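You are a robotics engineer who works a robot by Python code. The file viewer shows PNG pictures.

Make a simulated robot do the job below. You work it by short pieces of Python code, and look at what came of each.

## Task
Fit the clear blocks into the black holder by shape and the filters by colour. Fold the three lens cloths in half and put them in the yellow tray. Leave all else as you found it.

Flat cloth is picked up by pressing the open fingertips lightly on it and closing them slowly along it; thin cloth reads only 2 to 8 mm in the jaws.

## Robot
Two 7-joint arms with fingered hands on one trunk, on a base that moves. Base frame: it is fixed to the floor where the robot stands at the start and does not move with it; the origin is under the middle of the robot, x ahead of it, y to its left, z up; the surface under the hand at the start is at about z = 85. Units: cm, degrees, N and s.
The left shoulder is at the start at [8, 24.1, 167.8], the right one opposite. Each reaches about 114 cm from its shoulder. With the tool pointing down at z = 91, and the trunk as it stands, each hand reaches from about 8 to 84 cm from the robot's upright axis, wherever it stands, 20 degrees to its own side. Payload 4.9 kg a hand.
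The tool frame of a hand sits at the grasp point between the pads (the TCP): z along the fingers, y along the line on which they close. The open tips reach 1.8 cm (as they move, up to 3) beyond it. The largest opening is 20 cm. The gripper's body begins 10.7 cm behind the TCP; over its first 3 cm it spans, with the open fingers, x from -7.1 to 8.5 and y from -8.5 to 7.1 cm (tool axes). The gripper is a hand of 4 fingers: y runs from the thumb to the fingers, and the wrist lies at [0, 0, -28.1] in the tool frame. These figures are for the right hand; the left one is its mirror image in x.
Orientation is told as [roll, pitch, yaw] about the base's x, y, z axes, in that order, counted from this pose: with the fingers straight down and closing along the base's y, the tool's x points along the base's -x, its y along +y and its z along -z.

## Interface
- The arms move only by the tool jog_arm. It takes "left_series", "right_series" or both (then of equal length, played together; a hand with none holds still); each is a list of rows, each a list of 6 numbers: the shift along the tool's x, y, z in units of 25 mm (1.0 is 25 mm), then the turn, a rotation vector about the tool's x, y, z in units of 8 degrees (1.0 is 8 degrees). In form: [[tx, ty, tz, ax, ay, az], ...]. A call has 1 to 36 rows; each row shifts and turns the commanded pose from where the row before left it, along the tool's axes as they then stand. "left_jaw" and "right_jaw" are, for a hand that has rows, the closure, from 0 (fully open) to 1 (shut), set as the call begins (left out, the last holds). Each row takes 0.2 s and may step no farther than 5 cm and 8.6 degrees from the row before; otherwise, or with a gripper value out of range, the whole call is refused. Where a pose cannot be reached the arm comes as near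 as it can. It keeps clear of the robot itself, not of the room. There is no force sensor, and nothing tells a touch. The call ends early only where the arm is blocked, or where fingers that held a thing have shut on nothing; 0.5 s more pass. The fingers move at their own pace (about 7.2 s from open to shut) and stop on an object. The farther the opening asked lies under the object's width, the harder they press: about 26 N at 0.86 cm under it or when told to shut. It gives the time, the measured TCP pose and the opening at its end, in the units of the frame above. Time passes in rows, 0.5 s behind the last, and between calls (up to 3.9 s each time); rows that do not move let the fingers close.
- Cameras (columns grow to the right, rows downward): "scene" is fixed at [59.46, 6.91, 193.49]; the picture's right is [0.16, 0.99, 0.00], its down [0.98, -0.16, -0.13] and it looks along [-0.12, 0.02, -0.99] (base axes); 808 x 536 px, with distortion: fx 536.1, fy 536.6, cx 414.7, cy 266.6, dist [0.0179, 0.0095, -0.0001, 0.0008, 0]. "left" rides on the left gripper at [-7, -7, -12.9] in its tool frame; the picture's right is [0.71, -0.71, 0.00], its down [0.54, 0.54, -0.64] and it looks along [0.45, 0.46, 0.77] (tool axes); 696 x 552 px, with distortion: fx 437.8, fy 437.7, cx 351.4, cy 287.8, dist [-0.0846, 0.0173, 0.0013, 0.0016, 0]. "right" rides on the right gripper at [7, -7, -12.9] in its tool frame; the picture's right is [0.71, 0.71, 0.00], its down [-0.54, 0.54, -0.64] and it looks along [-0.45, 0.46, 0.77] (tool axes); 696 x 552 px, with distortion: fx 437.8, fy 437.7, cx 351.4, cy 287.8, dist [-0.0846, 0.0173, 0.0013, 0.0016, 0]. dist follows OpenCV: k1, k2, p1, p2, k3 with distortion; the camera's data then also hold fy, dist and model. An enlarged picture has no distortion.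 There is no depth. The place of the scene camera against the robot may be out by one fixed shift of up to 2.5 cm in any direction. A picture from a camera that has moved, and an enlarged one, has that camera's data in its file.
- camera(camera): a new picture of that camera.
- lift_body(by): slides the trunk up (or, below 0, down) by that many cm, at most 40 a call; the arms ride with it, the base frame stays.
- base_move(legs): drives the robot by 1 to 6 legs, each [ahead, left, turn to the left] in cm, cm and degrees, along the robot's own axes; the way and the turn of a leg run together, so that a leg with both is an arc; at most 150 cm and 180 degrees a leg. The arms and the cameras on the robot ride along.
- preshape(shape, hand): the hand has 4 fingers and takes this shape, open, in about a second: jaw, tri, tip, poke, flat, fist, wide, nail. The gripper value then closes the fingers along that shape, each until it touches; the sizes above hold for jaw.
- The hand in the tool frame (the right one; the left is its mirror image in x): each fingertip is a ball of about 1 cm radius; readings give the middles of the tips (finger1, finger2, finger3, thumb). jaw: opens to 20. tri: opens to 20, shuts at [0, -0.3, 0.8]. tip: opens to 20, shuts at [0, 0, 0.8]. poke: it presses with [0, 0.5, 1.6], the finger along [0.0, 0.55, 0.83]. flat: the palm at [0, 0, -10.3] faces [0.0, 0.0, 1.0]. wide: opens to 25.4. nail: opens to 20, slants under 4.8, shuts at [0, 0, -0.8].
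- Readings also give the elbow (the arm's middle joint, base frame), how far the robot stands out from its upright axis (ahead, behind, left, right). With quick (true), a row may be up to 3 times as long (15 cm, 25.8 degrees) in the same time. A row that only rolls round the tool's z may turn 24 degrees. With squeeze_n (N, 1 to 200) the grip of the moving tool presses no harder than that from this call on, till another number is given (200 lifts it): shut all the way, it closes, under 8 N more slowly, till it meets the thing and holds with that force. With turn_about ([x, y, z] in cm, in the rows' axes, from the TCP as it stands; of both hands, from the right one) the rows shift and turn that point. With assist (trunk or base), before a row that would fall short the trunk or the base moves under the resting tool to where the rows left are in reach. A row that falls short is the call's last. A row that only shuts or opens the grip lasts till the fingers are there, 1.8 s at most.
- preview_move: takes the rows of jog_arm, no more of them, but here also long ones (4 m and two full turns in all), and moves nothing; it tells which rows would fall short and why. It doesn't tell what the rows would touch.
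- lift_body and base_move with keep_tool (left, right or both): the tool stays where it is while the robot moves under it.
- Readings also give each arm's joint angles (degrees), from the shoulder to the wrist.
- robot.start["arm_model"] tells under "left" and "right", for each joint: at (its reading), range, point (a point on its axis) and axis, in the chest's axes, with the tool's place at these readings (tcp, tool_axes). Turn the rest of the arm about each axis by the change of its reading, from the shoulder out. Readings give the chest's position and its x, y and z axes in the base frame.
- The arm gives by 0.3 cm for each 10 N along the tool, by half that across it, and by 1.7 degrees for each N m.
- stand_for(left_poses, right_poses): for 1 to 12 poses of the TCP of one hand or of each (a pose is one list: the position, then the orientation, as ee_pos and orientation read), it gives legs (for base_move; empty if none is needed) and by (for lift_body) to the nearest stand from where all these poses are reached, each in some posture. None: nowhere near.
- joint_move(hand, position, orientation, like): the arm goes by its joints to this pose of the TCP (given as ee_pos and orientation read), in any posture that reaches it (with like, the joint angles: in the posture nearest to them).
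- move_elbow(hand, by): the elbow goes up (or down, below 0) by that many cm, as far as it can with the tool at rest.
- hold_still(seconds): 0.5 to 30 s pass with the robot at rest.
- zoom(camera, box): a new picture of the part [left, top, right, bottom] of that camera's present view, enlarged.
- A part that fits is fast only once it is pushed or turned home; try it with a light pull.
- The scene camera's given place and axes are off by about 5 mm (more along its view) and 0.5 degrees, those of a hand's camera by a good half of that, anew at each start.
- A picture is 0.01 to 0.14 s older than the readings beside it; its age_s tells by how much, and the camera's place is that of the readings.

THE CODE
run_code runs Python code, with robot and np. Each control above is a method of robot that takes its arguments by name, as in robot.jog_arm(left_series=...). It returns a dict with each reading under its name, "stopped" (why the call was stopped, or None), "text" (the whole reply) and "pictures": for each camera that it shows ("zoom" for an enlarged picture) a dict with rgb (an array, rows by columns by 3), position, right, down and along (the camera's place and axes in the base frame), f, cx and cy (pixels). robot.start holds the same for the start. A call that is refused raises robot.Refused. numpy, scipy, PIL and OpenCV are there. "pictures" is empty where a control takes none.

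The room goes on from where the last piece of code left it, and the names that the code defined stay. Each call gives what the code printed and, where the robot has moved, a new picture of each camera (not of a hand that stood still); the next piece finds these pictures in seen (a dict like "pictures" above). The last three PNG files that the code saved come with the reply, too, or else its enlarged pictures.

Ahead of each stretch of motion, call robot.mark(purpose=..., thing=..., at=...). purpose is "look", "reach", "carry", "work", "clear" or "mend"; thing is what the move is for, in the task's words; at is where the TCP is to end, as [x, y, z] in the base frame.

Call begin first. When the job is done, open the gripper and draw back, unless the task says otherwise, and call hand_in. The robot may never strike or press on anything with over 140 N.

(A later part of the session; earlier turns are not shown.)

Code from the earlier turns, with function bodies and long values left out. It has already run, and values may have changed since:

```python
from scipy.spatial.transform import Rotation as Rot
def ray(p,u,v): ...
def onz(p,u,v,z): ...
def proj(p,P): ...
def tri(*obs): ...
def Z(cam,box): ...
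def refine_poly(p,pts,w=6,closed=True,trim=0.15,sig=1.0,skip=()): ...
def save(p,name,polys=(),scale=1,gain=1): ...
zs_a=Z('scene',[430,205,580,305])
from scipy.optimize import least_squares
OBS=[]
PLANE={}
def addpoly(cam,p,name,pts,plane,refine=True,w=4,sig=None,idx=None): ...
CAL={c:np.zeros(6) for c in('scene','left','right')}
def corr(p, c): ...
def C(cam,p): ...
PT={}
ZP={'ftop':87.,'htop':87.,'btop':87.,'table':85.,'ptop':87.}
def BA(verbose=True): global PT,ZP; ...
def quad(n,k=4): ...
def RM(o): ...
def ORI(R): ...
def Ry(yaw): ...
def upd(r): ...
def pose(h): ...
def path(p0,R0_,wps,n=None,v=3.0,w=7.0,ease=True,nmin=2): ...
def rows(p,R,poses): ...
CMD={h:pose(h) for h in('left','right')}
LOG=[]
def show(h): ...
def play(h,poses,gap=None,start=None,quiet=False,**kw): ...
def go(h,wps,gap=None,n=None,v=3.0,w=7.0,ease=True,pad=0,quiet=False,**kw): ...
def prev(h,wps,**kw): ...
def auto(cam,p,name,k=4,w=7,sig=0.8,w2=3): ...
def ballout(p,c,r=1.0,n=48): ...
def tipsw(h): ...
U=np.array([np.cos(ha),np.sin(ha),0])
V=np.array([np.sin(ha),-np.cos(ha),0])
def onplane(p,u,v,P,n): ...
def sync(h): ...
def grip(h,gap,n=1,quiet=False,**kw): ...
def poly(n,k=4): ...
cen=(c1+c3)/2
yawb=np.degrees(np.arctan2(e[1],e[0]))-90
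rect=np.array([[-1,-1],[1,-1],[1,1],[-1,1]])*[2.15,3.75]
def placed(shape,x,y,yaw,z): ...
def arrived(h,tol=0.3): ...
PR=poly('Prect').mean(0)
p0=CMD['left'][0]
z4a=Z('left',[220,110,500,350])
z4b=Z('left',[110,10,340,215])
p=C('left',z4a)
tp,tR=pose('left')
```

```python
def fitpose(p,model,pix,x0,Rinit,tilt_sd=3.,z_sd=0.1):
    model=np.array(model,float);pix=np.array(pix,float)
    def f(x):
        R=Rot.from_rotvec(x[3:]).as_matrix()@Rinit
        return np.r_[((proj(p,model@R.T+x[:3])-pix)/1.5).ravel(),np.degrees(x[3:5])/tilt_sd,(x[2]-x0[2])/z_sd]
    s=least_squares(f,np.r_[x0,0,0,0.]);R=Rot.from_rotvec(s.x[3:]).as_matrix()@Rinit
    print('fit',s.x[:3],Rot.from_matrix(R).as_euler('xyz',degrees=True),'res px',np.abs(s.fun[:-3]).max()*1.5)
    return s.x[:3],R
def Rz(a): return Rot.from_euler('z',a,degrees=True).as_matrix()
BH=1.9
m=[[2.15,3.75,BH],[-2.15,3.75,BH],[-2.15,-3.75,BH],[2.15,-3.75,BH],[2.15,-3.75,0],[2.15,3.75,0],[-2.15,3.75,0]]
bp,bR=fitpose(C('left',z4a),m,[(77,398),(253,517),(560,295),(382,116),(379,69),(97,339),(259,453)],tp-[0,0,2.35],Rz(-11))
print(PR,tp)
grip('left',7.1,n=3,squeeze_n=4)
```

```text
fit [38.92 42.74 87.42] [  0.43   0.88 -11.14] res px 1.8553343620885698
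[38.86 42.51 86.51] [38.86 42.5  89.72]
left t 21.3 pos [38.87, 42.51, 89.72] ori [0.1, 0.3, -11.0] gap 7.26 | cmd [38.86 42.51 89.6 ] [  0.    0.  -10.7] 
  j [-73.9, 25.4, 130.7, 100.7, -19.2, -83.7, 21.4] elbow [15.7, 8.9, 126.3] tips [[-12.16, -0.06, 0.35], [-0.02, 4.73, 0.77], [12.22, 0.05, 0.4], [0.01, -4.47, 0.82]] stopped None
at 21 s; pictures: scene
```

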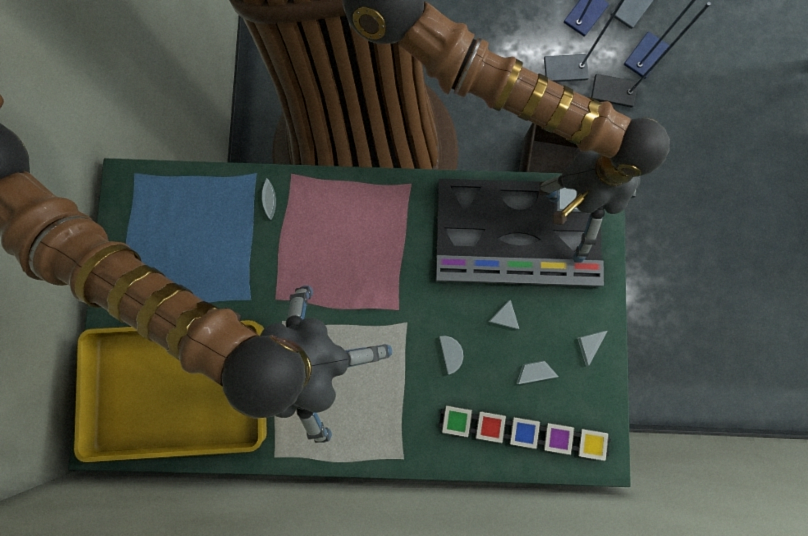

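```python
upd(robot.hold_still(seconds=1.0));show('left')
```

```text
left t 22.3 pos [38.87, 42.5, 89.72] ori [0.1, 0.3, -11.0] gap 7.26 | cmd [38.86 42.51 89.6 ] [  0.    0.  -10.7] 
  j [-73.9, 25.4, 130.7, 100.7, -19.2, -83.7, 21.4] elbow [15.7, 8.9, 126.3] tips [[-12.64, -0.04, 0.12], [-0.02, 4.73, 0.77], [12.46, -0.05, 0.16], [0.01, -4.47, 0.82]] stopped None
at 22 s; pictures: scene
```

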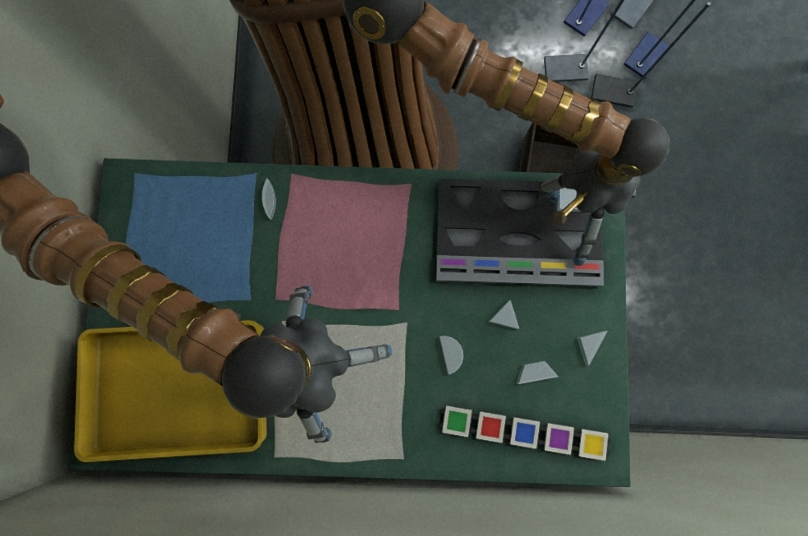

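```python
z4c=Z('left',[220,110,500,350]);p=C('left',z4c)
def prism(sh,P,R,h=BH): 
    return [np.c_[sh,np.full(len(sh),z)]@R.T+P for z in(0,h)]
save(z4c,'a.png',[proj(p,q) for q in prism(rect,bp,bR)],gain=1.3)
```

```text
at 22 s; pictures: a.png
```

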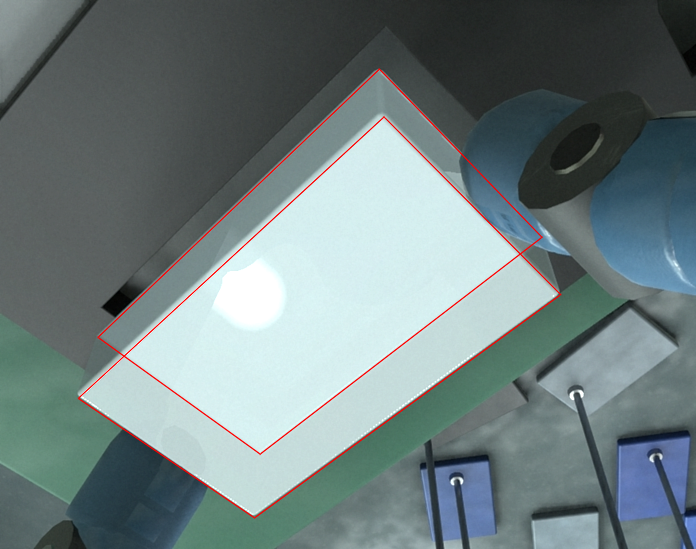

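```python
def target_for(h,bp,bR,P,Rt,level=False):
    """tool pose that puts the held body (now at bp,bR) at P,Rt"""
    tp,tR=pose(h);D=Rt@bR.T
    if not level:
        D=Rz(np.degrees(Rot.from_matrix(D).as_rotvec()[2]))
    return np.array(P)+D@(tp-bp),D@tR
sync('left')
q,S=target_for('left',bp,bR,[PR[0],PR[1],86.12],Rz(-10.7))
robot.mark(purpose='carry',thing='clear rectangular block',at=q.tolist())
go('left',[(q+[0,0,0.8],S),(q,S)],v=0.35)
```

```text
left t 23.8 pos [38.83, 42.22, 88.59] ori [-0.1, -0.2, -10.5] gap 7.3 | cmd [38.81 42.27 88.42] [  0.1    0.3  -10.56] 
  j [-73.4, 25.6, 131.2, 99.1, -18.8, -82.0, 21.5] elbow [15.8, 8.8, 126.3] tips [[-12.64, -0.04, 0.12], [-0.02, 4.73, 0.77], [12.46, -0.05, 0.16], [-0.09, -4.43, 0.81]] stopped None
at 24 s; pictures: scene, left
```

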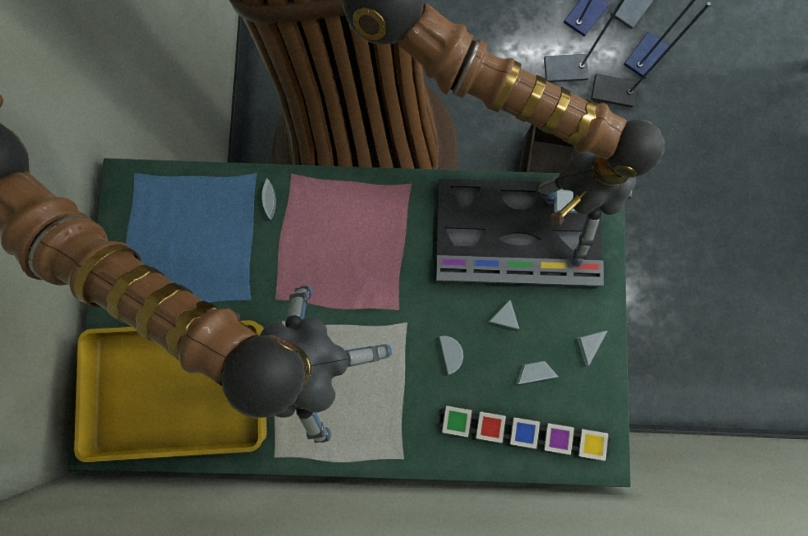

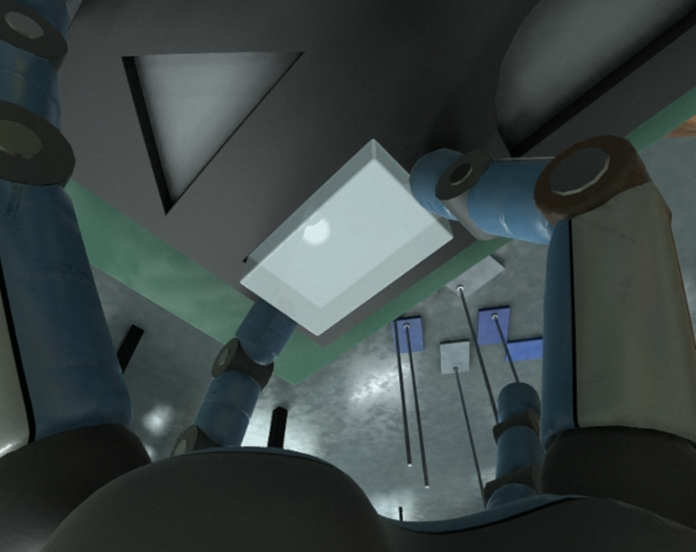

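```python
z5a=Z('left',[220,110,500,350]);p=C('left',z5a)
save(z5a,'a.png',[proj(p,poly('Prect'))],gain=1.3)
robot.mark(purpose='clear',thing='clear rectangular block',at=CMD['left'][0].tolist())
grip('left',8.6)
z5b=Z('left',[220,110,500,350]);p=C('left',z5b)
save(z5b,'b.png',[proj(p,q) for q in prism(rect,np.r_[PR[:2],85.62],Rz(-10.7))],gain=1.3)
```

```text
left t 25.3 pos [38.84, 42.25, 88.58] ori [0.2, -0.2, -10.5] gap 8.98 | cmd [38.81 42.27 88.42] [  0.1    0.3  -10.56] 
  j [-73.5, 25.6, 131.2, 99.1, -18.9, -81.8, 21.6] elbow [15.8, 8.8, 126.3] tips [[-14.36, -0.03, -1.19], [0.0, 5.36, 0.75], [14.52, -0.05, -1.25], [0.04, -5.32, 0.81]] stopped None
at 25 s; pictures: scene, left, a.png, b.png
```

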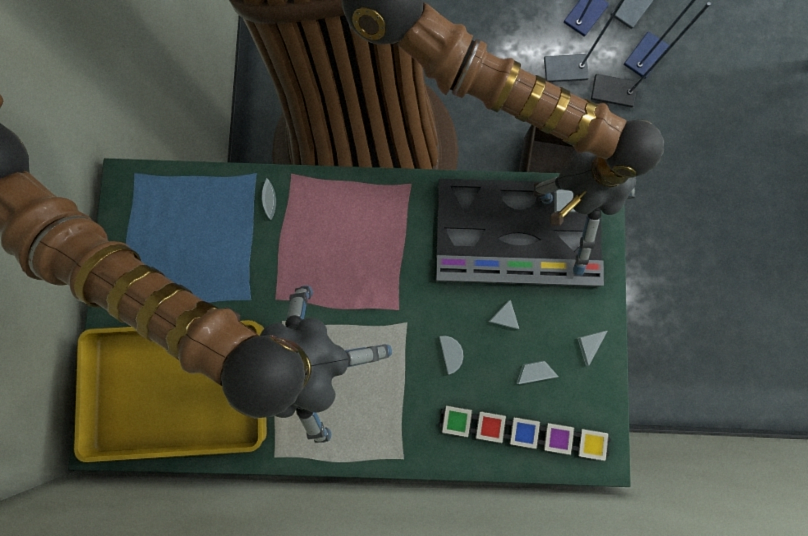

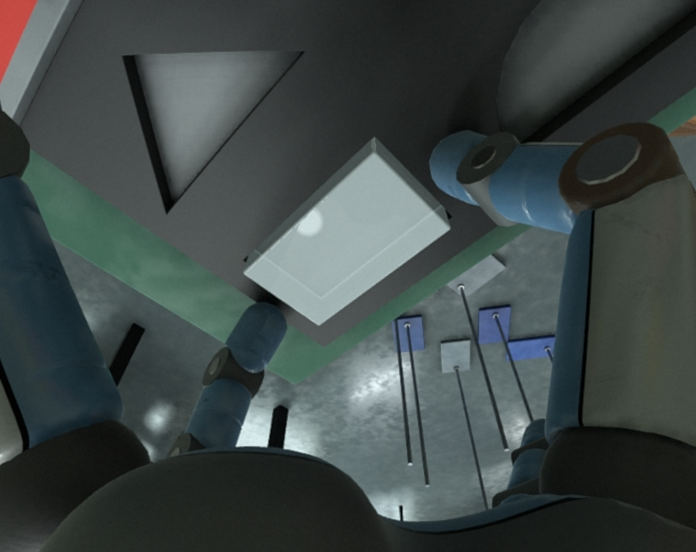

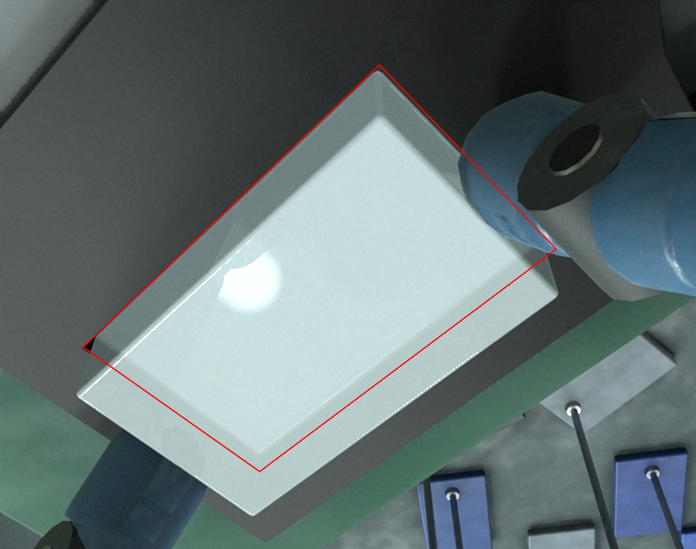

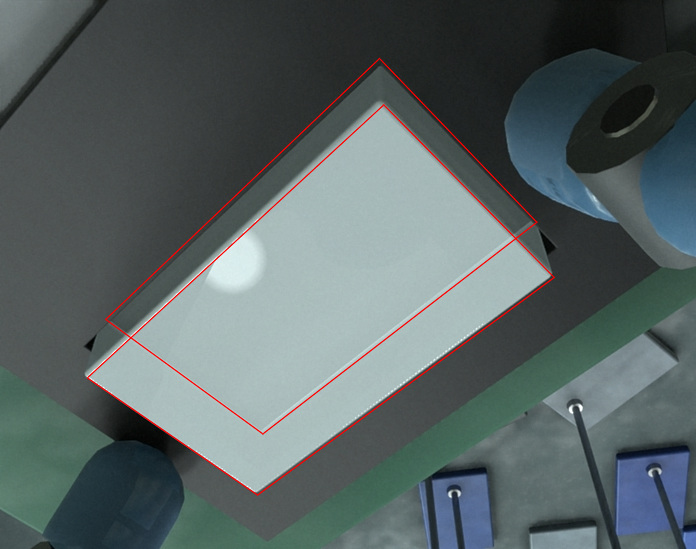

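```python
def ang(e): return np.degrees(np.arctan2(e[1],e[0]))
t=np.radians(np.linspace(-90,90,13))
SH={'rect':rect,'semi':np.c_[3.75*np.cos(t),3.75*np.sin(t)]}
s=5.89;SH['eq']=np.array([[-s/12**.5,-s/2],[s/3**.5,0],[-s/12**.5,s/2]])
for n,k in [('Brt',3),('Prt',3),('Btrap',4),('Ptrap',4),('Blens',2),('Plens',2),('Bsemi',2),('Psemi',2),('Beq',3),('Peq',3)]: quad(n,k)
o=poly('Bsemi',2).mean(0);a=ang(PT['Bsemi1']-PT['Bsemi0'])+90
BP={'semi':(np.r_[o[:2],84.8],a)}
print(BP)
gp=o+1.875*np.array([np.cos(np.radians(a)),np.sin(np.radians(a)),0]);gy=a-90+5
robot.mark(purpose='reach',thing='clear half-round block',at=[gp[0],gp[1],90.2])
p0,R_=CMD['left']
go('left',[(p0+[0,0,2.5],R_),([43,38,92.5],Ry(-7)),([62,17,92.3],Ry(gy-2)),([gp[0],gp[1],90.2],Ry(gy))],gap=6.4,v=3)
def over(cam,name,P,R,fn,pad=1.5,extra=(),gain=1.3):
    pr=prism(SH[name],P,R);q=proj(C(cam,robot.camera(camera=cam)['pictures'][cam]),np.vstack(pr))
    c=(q.min(0)+q.max(0))/2;w=max((q.max(0)-q.min(0))*[1,696/552])*pad/2;w=max(w,58)
    b=[c[0]-w,c[1]-w*552/696,c[0]+w,c[1]+w*552/696]
    b=[int(np.clip(v,0,m)) for v,m in zip(b,[696,552,696,552])]
    z=Z(cam,b);p=C(cam,z);save(z,fn,[proj(p,x) for x in list(pr)+list(extra)],gain=gain);return p
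pz=over('left','semi',BP['semi'][0],Rz(a),'a.png')
```

```text
Brt [67.59 40.52 86.68] [5.57 5.41 7.75] [-174.73   95.15  -38.96]
Prt [46.13 41.14 86.51] [8.58 6.11 6.08] [  79.39  -55.53 -145.96]
Btrap [71.06 28.84 86.68] [7.89 3.85 3.99 3.89] [  91.5  -148.14  -89.05  -28.71]
Ptrap [42.62 19.43 86.51] [8.41 4.22 4.16 4.22] [  79.37  -41.11 -100.42 -160.71]
Blens [ 28.59 -18.75  86.68] [8.33 8.33] [ -3.73 176.27]
Plens [44.66 30.25 86.51] [9.02 9.02] [  79.3 -100.7]
Bsemi [65.39 11.57 86.68] [7.52 7.52] [   4.34 -175.66]
Psemi [34.82 32.11 86.51] [7.88 7.88] [  79.36 -100.64]
Beq [59.61 24.91 86.68] [5.9  5.89 5.88] [   7.01 -113.24  126.92]
Peq [34.1  21.06 86.51] [6.44 6.4  6.39] [  79.33  -41.01 -160.5 ]
{'semi': (array([65.39, 11.57, 84.8 ]), np.float64(94.33657769997994))}
left t 26.5 pos [43.58, 37.36, 92.52] ori [-0.1, 0.1, -6.2] gap 6.75 | cmd [43.58 37.36 92.52] [-0.1  0.1 -6.2] 
  j [-72.6, 29.8, 124.1, 102.6, -24.2, -85.4, 30.5] elbow [17.3, 5.8, 127.89] tips [[-14.43, 0.0, -1.38], [0.04, 4.19, 0.75], [14.46, -0.01, -1.31], [-0.07, -4.12, 0.69]] stopped stopped in row 5 (left hand): the held thing left the tool; the commanded pose is now the measured one
at 27 s; pictures: scene, left, a.png
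```

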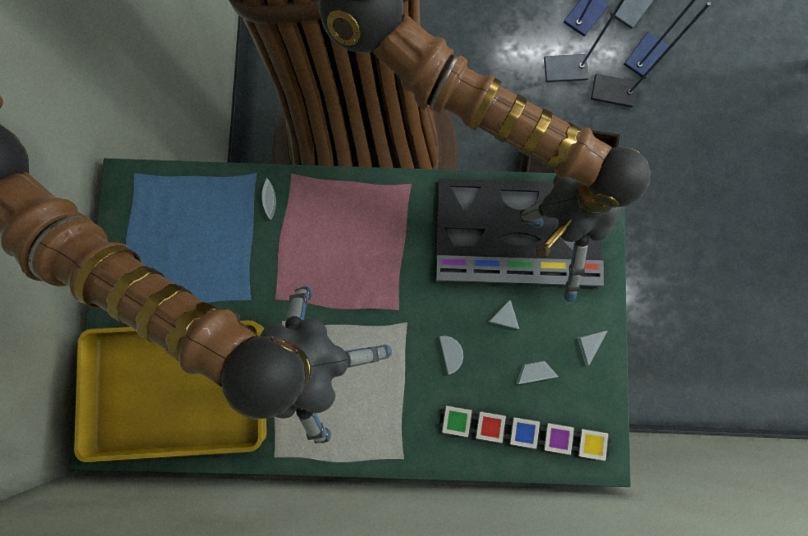

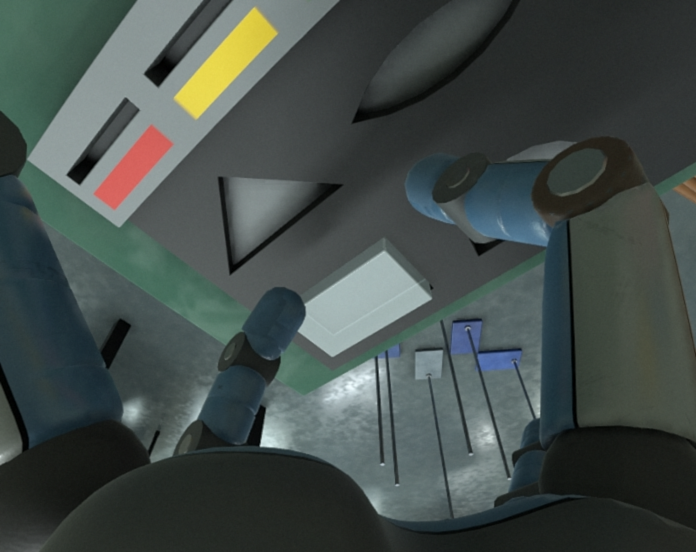

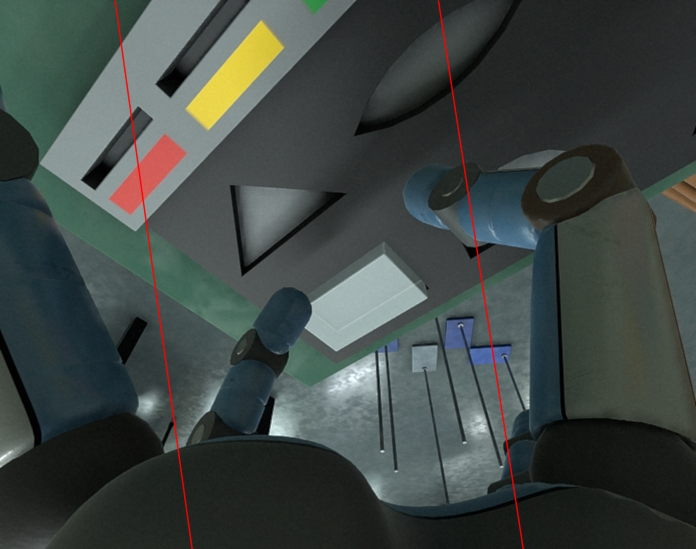

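```python
pz=over('left','rect',np.r_[PR[:2],85.62],Rz(-10.7),'b.png',extra=[poly('Prect')])
z6=Z('left',[40,0,300,230])
qs=[auto('left',z6,n,w=8) for n in('Lr','Ly')]
save(z6,'c.png',qs)
robot.mark(purpose='reach',thing='clear half-round block',at=[gp[0],gp[1],90.2])
go('left',[([62,17,92.3],Ry(gy-2)),([gp[0],gp[1],90.2],Ry(gy))],gap=6.4,v=3)
pz=over('left','semi',BP['semi'][0],Rz(a),'a.png')
```

```text
left t 30.2 pos [65.13, 13.56, 90.2] ori [0.2, -0.1, 9.1] gap 6.31 | cmd [65.25 13.44 90.2 ] [0.   0.   9.34] 
  j [-55.5, 44.4, 97.5, 68.5, -47.7, -69.4, 75.0] elbow [28.9, 1.0, 135.5] tips [[-14.6, 0.04, -1.27], [-0.03, 4.2, 0.82], [14.57, -0.06, -1.3], [0.0, -4.2, 0.8]] stopped None
at 30 s; pictures: scene, left, b.png, c.png, a.png
```

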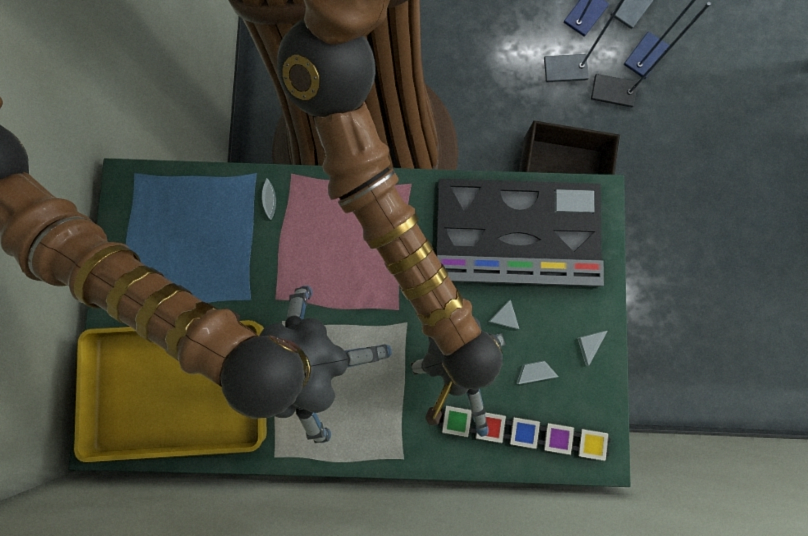

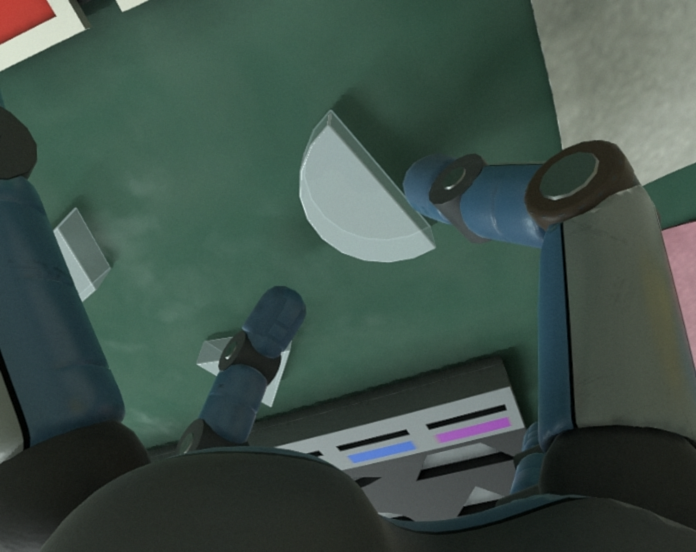

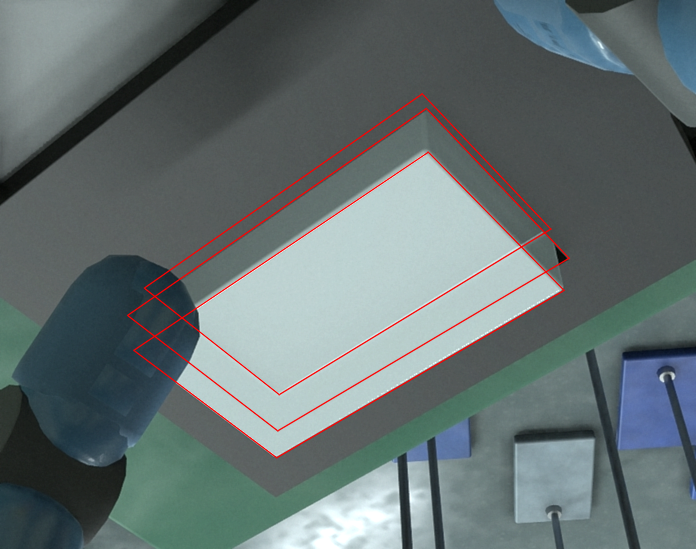

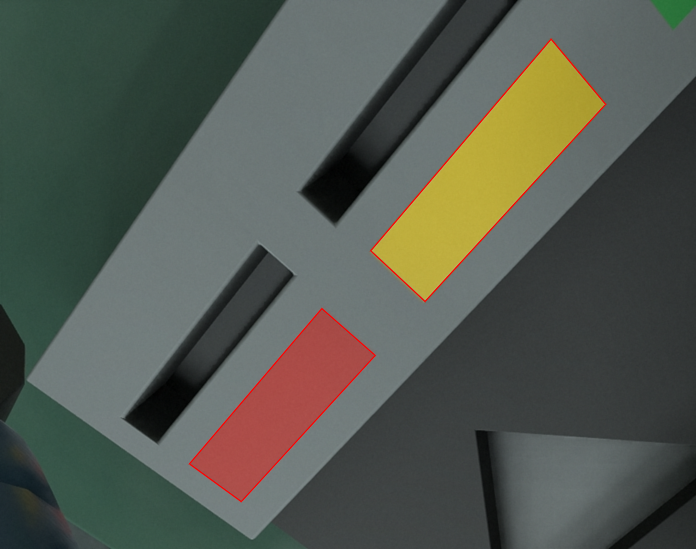

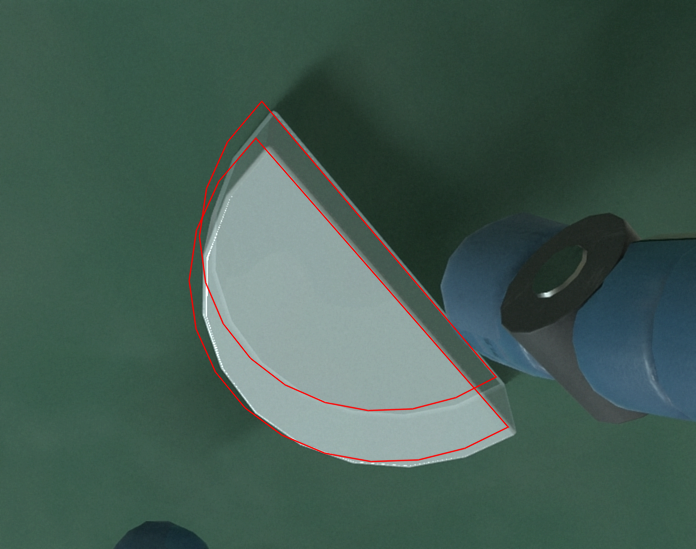

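```python
t=np.radians(np.linspace(-90,90,11));SH['semi']=np.c_[3.75*np.cos(t),3.75*np.sin(t)]
bp,bR=fitpose(pz,[[0,-3.75,BH],[0,3.75,BH],[0,-3.75,0],[0,3.75,0]],[(267,147),(517,434),(274,110),(503,383)],BP['semi'][0],Rz(a),tilt_sd=.05,z_sd=.02)
a=ang(bR[:,0]);com=bp+bR@[1.59,0,0];gy=a-90+5
yv=Ry(gy)[:,1];gp=com+yv*0.28
robot.mark(purpose='reach',thing='clear half-round block',at=[gp[0],gp[1],87.1])
sync('left')
go('left',[([gp[0],gp[1],88.8],Ry(gy)),([gp[0],gp[1],87.1],Ry(gy))],v=0.9)
if arrived('left'): grip('left',3.0,squeeze_n=3)
pz=over('left','semi',bp,bR,'a.png')
```

```text
fit [65.14 11.51 84.8 ] [ 0.    0.   94.21] res px 1.1247395219353393
left t 31.9 pos [65.02, 13.36, 87.13] ori [-0.2, 0.2, 9.1] gap 6.31 | cmd [64.98 13.37 87.1 ] [0.   0.   9.21] 
  j [-52.7, 43.0, 96.6, 62.6, -47.5, -66.0, 76.8] elbow [29.5, 2.6, 134.8] tips [[-14.6, 0.04, -1.27], [-0.03, 4.2, 0.82], [14.57, -0.06, -1.3], [0.0, -4.2, 0.8]] stopped None
left t 33.2 pos [65.02, 13.35, 87.12] ori [-0.2, 0.2, 9.1] gap 3.52 | cmd [64.98 13.37 87.1 ] [0.   0.   9.21] 
  j [-52.7, 43.0, 96.6, 62.6, -47.5, -66.0, 76.8] elbow [29.5, 2.6, 134.8] tips [[-13.54, 0.06, -0.5], [0.04, 2.83, 0.76], [13.82, 0.03, -0.65], [-0.04, -2.64, 0.79]] stopped None
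at 33 s; pictures: scene, left, a.png
```

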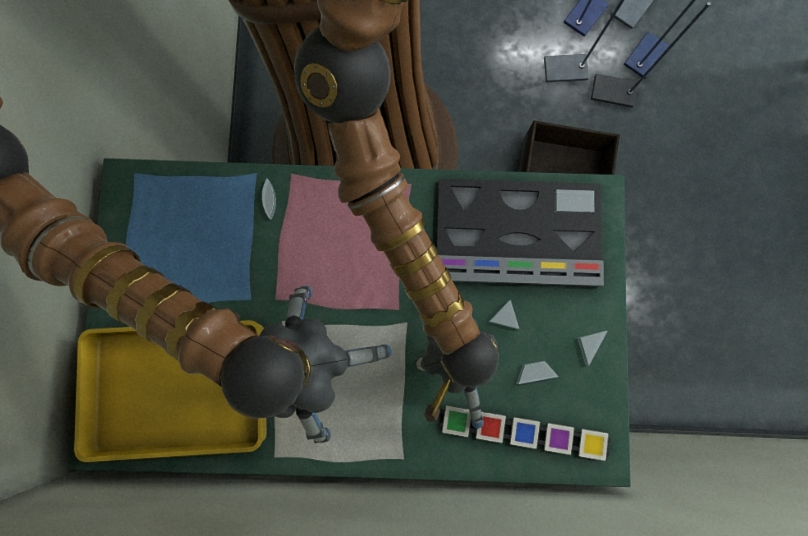

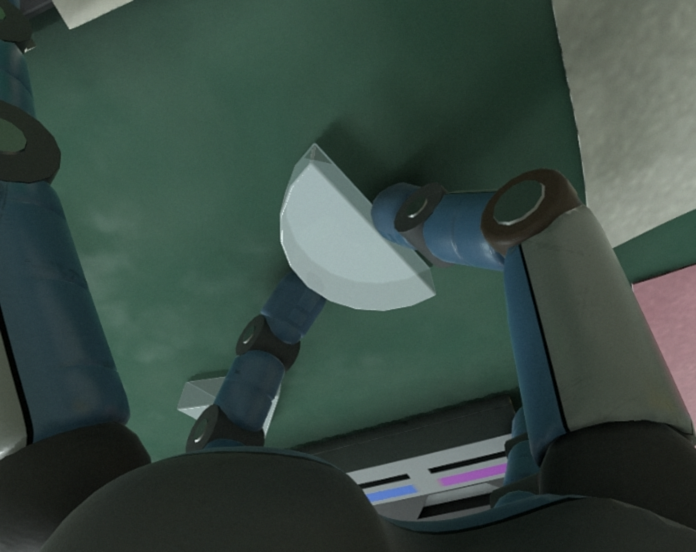

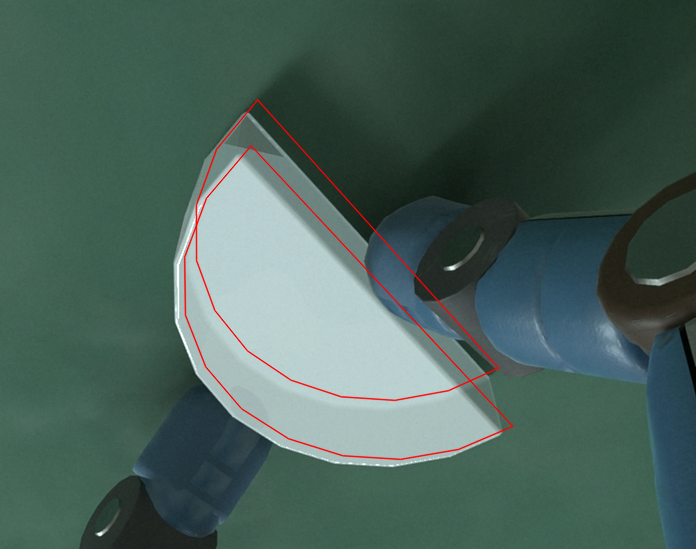

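```python
bp,bR=fitpose(pz,[[0,-3.75,BH],[0,3.75,BH],[0,-3.75,0]],[(243,155),(503,433),(248,112)],bp,bR,tilt_sd=.05,z_sd=.02)
PK={'rect':PR,'semi':poly('Psemi',2).mean(0)+0.175*V}
HY=-10.68
def carry_block(name,bp,bR,zh=87.2,zt=92.0,sign=None,level=False):
    h='left';sync(h);p0,R_=CMD[h];tp,tR=pose(h)
    HOLD[0]=(tR.T@(bp-tp),tR.T@bR)
    q,S=target_for(h,bp,bR,[PK[name][0],PK[name][1],zh],Rz(HY),level=level)
    y0=ORI(R_)[2];y1=ORI(S)[2];d=(y1-y0+180)%360-180
    if sign and d*sign<0: d+=360*sign
    mid=lambda f:np.r_[(p0+(q-p0)*f)[:2],zt]
    robot.mark(purpose='carry',thing='clear block: '+name,at=q.tolist())
    go(h,[(p0+[0,0,2.8],R_),(mid(.15)-[0,0,.3],Ry(y0+d*.12)),(mid(.5),Ry(y0+d*.5)),(mid(.92)-[0,0,.5],Ry(y0+d*.94)),(q,S)],v=2.5,w=7.5)
HOLD=[None]
def held(h='left'):
    tp,tR=pose(h);return tp+tR@HOLD[0][0],tR@HOLD[0][1]
carry_block('semi',bp,bR)
bp,bR=held()
pk=SH['semi']*(3.94/3.75);pk=np.c_[pk,np.zeros(len(pk))]@Rz(HY).T+poly('Psemi',2).mean(0)
pz=over('left','semi',bp,bR,'a.png',extra=[pk])
```

```text
fit [65.07 11.74 84.8 ] [ 0.   -0.   94.13] res px 1.9228832735718697
left t 37.5 pos [36.49, 31.57, 89.5] ori [0.2, 0.0, -95.4] gap 3.52 | cmd [36.56 31.72 89.52] [ -0.2    0.2  -95.71] 
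  j [-87.4, 36.3, 140.8, 106.9, -22.2, -78.0, -59.8] elbow [11.7, 0.3, 129.9] tips [[-13.18, -0.03, -0.37], [0.04, 2.83, 0.76], [13.14, 0.04, -0.34], [-0.04, -2.64, 0.79]] stopped None
at 37 s; pictures: scene, left, a.png
```

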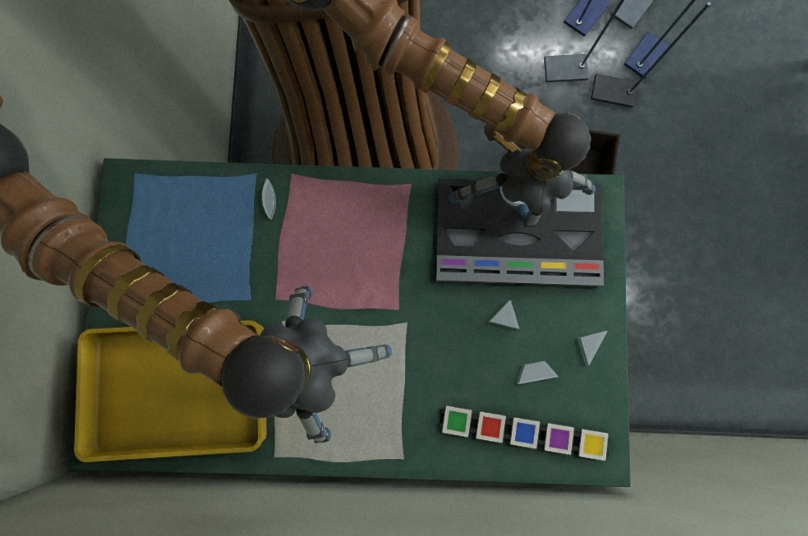

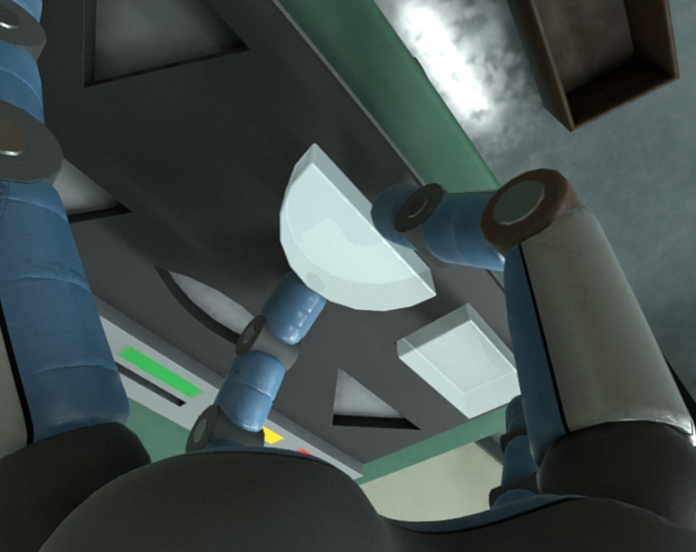

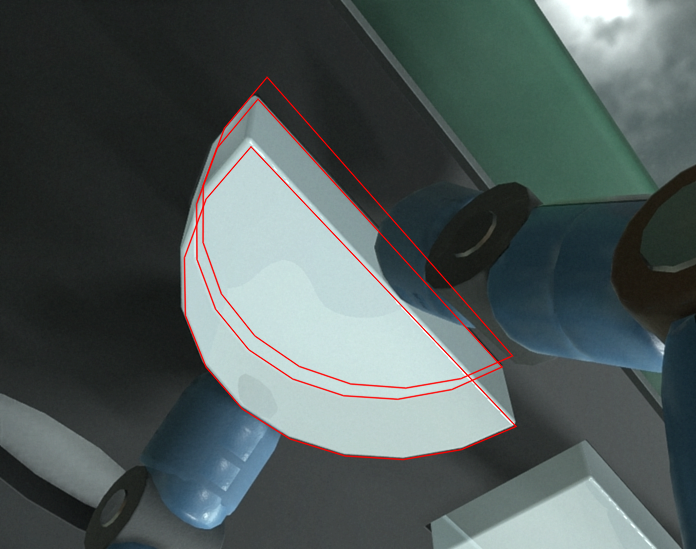

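```python
z7a=Z('left',[65,0,265,130]);z7b=Z('left',[105,325,305,470]);z7c=Z('left',[315,285,515,445])
p=C('left',z7a);save(z7a,'a.png',[proj(p,poly('Peq',3))],gain=2.5)
p=C('left',z7b);save(z7b,'b.png',[proj(p,poly('Lg')),proj(p,poly('Sg'))],gain=1.5)
p=C('left',z7c);save(z7c,'c.png',[proj(p,poly('Prt',3)),proj(p,poly('Prect'))],gain=1.5)
```

```text
at 37 s; pictures: a.png, b.png, c.png
```

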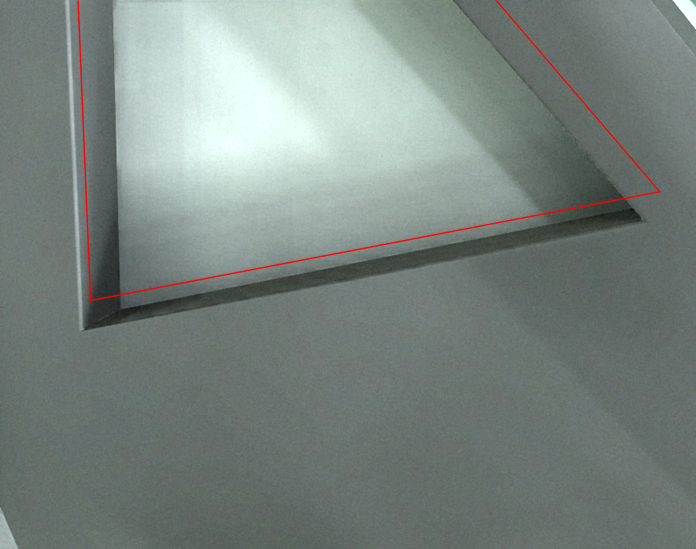

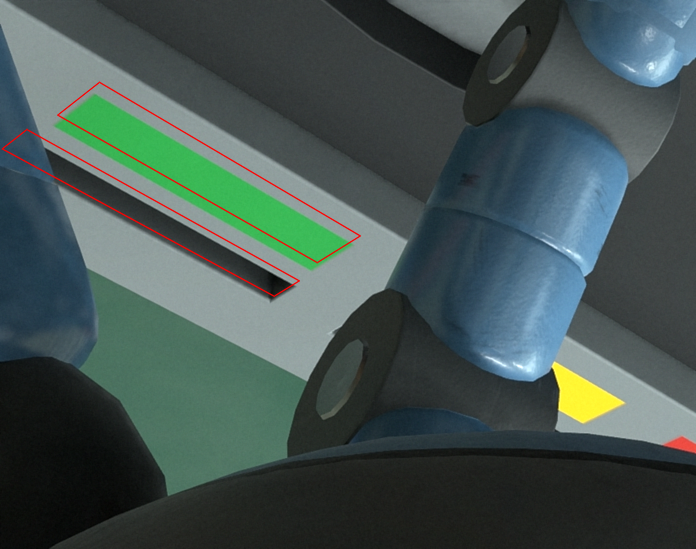

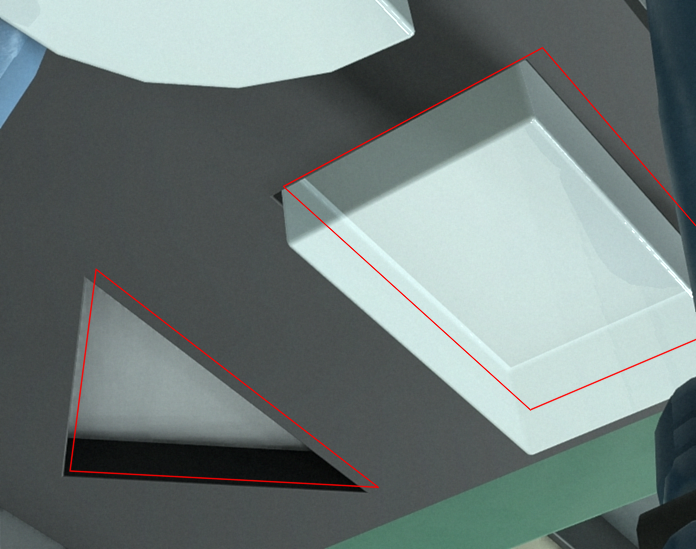

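```python
addpoly('left',z7a,'Peq',[(645,221),(81,331)],'ptop',False,idx=[1,2],sig=2)
addpoly('left',z7b,'Lg',[(95,94),(353,246),(312,270),(54,126)],'htop')
addpoly('left',z7c,'Prt',[(85,277),(368,492),(63,476)],'ptop',False,sig=2)
addpoly('left',z7c,'Prect',[(526,59),(273,196)],'ptop',False,idx=[0,3],sig=2)
OBS[:]=[o for o in OBS if o[2] not in('Brt2','brt2')]
VOFF={}
def vkey(cam,p): return (cam,)+tuple(np.round(p['position'],2))
def BA(verbose=True):
    global PT,ZP
    names=sorted({o[2] for o in OBS});ni={n:i for i,n in enumerate(names)};pl=list(ZP);pi={n:i for i,n in enumerate(pl)}
    for o in OBS:
        if o[2] not in PT: PT[o[2]]=onz(C(o[0],o[1]),o[3],o[4],ZP[PLANE[o[2]]])
    cams=['scene','left','right'];vk=sorted({vkey(o[0],o[1]) for o in OBS});pre=[]
    for cam,p,n,u,v,s in OBS:
        R=np.stack([p['right'],p['down'],p['along']],1).astype(float);U_,_,Vt=np.linalg.svd(R);R=U_@Vt
        o,d=ray(dict(p,right=R[:,0],down=R[:,1],along=R[:,2]),u,v);d=R.T@d
        pre.append((cams.index(cam),R,o,d[:2]/d[2],ni[n],pi[PLANE[n]],s/p['f'],vk.index(vkey(cam,p))))
    ci,Rs,Os,uv,ii,zi,sg,vi=[np.array([a[k] for a in pre]) for k in range(8)]
    nv=len(vk)*6;npl=len(pl)
    x0=np.concatenate([CAL[c] for c in cams]+[[ZP[k] for k in pl]]+[VOFF.get(k,np.zeros(6)) for k in vk]+[PT[n][:2] for n in names])
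    pr=np.array([np.radians(.4)]*3+[1.3]*3+([np.radians(.2)]*3+[.2]*3)*2)
    vp=np.concatenate([np.array([np.radians(.08)]*3+[.05]*3)*(0.01 if k[0]=='scene' else 1) for k in vk])
    pairs=np.array([(ni[n],ni['B'+n[1:]]) for n in names if n[0]=='b' and 'B'+n[1:] in ni])
    def f(x):
        c=x[:18].reshape(3,6);z=x[18:18+npl];vo=x[18+npl:18+npl+nv];xy=x[18+npl+nv:].reshape(-1,2)
        cc=c[ci]+vo.reshape(-1,6)[vi]
        X=np.einsum('nij,ni->nj',Rs,np.c_[xy[ii],z[zi]]-Os)-cc[:,3:]
        X=Rot.from_rotvec(cc[:,:3]).inv().apply(X)
        r=(X[:,:2]/X[:,2:]-uv)/sg[:,None]
        return np.concatenate([r.ravel(),x[:18]/pr,vo/vp,((xy[pairs[:,0]]-xy[pairs[:,1]])/0.02).ravel(),[(z[pi['btop']]-86.70)/0.06,(z[pi['htop']]-z[pi['table']]-2.6)/.08]])
    s=least_squares(f,x0,loss='soft_l1',f_scale=2.,x_scale='jac');x=s.x
    for i,c in enumerate(cams): CAL[c]=x[6*i:6*i+6]
    ZP=dict(zip(pl,x[18:18+npl]))
    for i,k in enumerate(vk): VOFF[k]=x[18+npl+6*i:18+npl+6*i+6]
    for n in names: PT[n]=np.r_[x[18+npl+nv:].reshape(-1,2)[ni[n]],ZP[PLANE[n]]]
    r=s.fun[:2*len(OBS)].reshape(-1,2);sd=np.sqrt(np.diag(np.linalg.inv(s.jac.T@s.jac)))
    if verbose:
        print('rms',np.sqrt((r**2).mean()),'worst',[(OBS[i][0],OBS[i][2],r[i].round(1).tolist()) for i in np.argsort(-np.abs(r).max(1))[:4]])
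        for i,c in enumerate(cams): print(c,np.degrees(CAL[c][:3]),CAL[c][3:],'sd',np.degrees(sd[6*i:6*i+3]),sd[6*i+3:6*i+6])
        print({k:round(float(v),2) for k,v in ZP.items()})
        for k in vk: print(np.array(k[1:]),np.degrees(VOFF[k][:3]),VOFF[k][3:])
    return r
def CV(cam,p): return corr(p,CAL[cam]+VOFF.get(vkey(cam,p),0))
BA()
zs_h=Z('scene',[430,205,580,305])
print(refine_poly(zs_h,[(59,289),(195,294),(195,326),(59,321)])-refine_poly(zs_a,[(59,289),(195,294),(195,326),(59,321)]))
print(refine_poly(zs_h,[(597,307),(733,311),(733,344),(597,339)])-refine_poly(zs_a,[(597,307),(733,311),(733,344),(597,339)]))
print(poly('Psemi',2).mean(0)+0.175*V,PK['semi'])
z7d=Z('left',[240,120,470,330]);p=CV('left',z7d)
pk=np.c_[SH['semi']*(3.94/3.75),np.zeros(11)]@Rz(HY).T+poly('Psemi',2).mean(0)
save(z7d,'a.png',[proj(p,pk)],gain=1.0);save(z7d,'b.png',gain=4.0)
```

```text
rms 0.395971336086665 worst [('scene', 'Brect3', [-0.3, -2.0]), ('scene', 'Beq2', [1.5, -1.0]), ('right', 'brect2', [-1.4, 1.4]), ('scene', 'Brect2', [-1.3, -0.9])]
scene [ 0.19  0.13 -0.11] [-0.67  1.54  0.35] sd [0.2  0.19 0.11] [0.36 0.38 0.25]
left [-0.01 -0.09  0.06] [ 0.12 -0.08 -0.49] sd [0.09 0.1  0.1 ] [0.06 0.07 0.09]
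right [-0.15  0.   -0.04] [-0.14 -0.1   0.28] sd [0.11 0.13 0.13] [0.14 0.11 0.14]
{'ftop': 86.57, 'htop': 87.47, 'btop': 86.71, 'table': 84.84, 'ptop': 86.53}
[ 28.83  25.26 102.41] [-0.03 -0.01  0.03] [ 0.01  0.   -0.03]
[ 49.74  29.68 105.47] [ 0.01 -0.01  0.01] [-0.01 -0.01  0.01]
[ 61.63   8.82 105.99] [ 0.    0.01 -0.01] [-0.01  0.01  0.01]
[ 64.74  26.69 121.96] [ 0.01 -0.   -0.01] [ 0.01 -0.   -0.01]
[ 55.33 -16.85 121.93] [-0.02  0.   -0.01] [-0.01 -0.01  0.01]
[ 59.46   6.91 193.49] [ 0.  0. -0.] [-0.  0.  0.]
[[ 0.16 -0.1 ]
 [ 0.05  0.12]
 [-0.17  0.  ]
 [-0.16  0.03]]
[[ 0.08 -0.01]
 [ 0.03 -0.01]
 [-0.05 -0.01]
 [-0.13  0.01]]
[35.14 31.95 86.53] [34.99 32.08 86.51]
at 37 s; pictures: a.png, b.png
```

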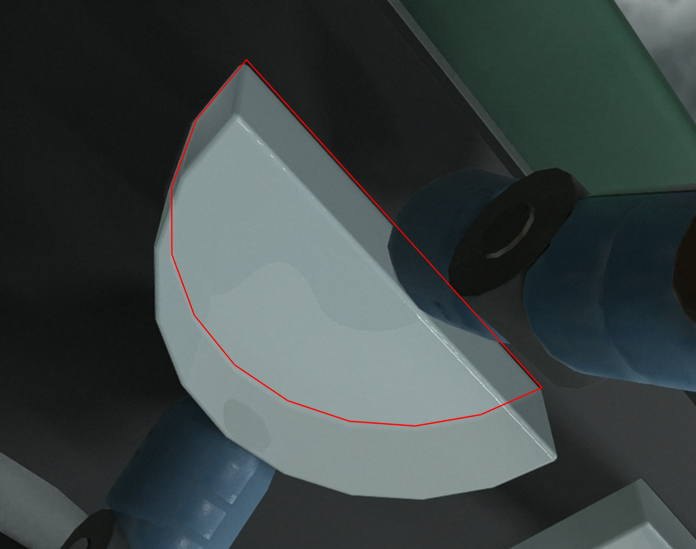

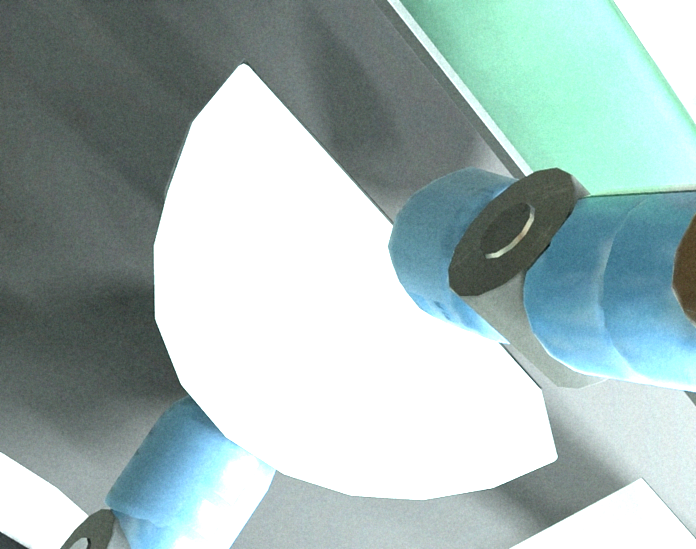

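```python
def pockets():
    global HY,U,V
    HY=np.mean([ang(PT['Sr1']-PT['Sp0']),ang(PT['Prect1']-PT['Peq0'])*0+ang(PT['Lr1']-PT['Lp0'])])-90
    V=Rz(HY)[:,0];U=Rz(HY)[:,1]
    PK.update(rect=poly('Prect').mean(0),semi=poly('Psemi',2).mean(0)+0.175*V,eq=poly('Peq',3).mean(0),lens=poly('Plens',2).mean(0))
    q=poly('Ptrap');PK['trap']=q.mean(0)
    q=poly('Prt',3);PK['rt']=(q[0]+q[1])/2+0.175*V
pockets();print(HY,PK)
sm=SH['semi'];T_=lambda i,z:[sm[i,0],sm[i,1],z]
bp,bR=fitpose(p,[T_(0,BH),T_(10,BH),T_(0,0),T_(10,0)]+[T_(i,BH) for i in(9,8,7,6,5,4,3)],[(238,114),(558,461),(244,61),(542,389),(493,488),(424,499),(351,495),(284,474),(226,437),(182,385),(156,319)],*held())
def insert_block(name,bp,bR,zt=88.36,level=False):
    h='left';sync(h);tp,tR=pose(h);HOLD[0]=(tR.T@(bp-tp),tR.T@bR)
    q,S=target_for(h,bp,bR,[PK[name][0],PK[name][1],86.7],Rz(HY),level=level)
    q2=np.r_[q[:2],zt];print('shift',q-tp)
    robot.mark(purpose='carry',thing='clear block: '+name,at=q2.tolist())
    go(h,[(q,S),(q2,S)],v=0.3)
    print('block at',held()[0],'pocket',PK[name])
insert_block('semi',bp,bR)
pz=over('left','semi',*held(),'a.png',extra=[pk],gain=1.5)
```

```text
-10.757752657697324 {'rect': array([39.02, 42.39, 86.53]), 'semi': array([35.14, 31.95, 86.53]), 'eq': array([34.25, 20.93, 86.53]), 'lens': array([44.82, 30.11, 86.53]), 'trap': array([42.77, 19.29, 86.53]), 'rt': array([45.06, 41.24, 86.53])}
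fit [34.71 31.69 87.23] [  1.24  -1.07 -10.37] res px 2.237753584939128
shift [ 0.44  0.25 -0.53]
left t 39.4 pos [36.84, 31.84, 88.57] ori [0.0, 0.1, -95.8] gap 3.54 | cmd [36.93 31.82 88.36] [  0.2   0.  -95.8] 
  j [-86.9, 35.3, 140.2, 104.9, -22.2, -77.2, -59.5] elbow [11.9, 1.0, 129.5] tips [[-13.18, -0.03, -0.37], [0.04, 2.83, 0.76], [13.22, -0.03, -0.19], [-0.08, -2.49, 0.77]] stopped None
block at [35.05 31.98 86.31] pocket [35.14 31.95 86.53]
at 39 s; pictures: scene, left, a.png
```

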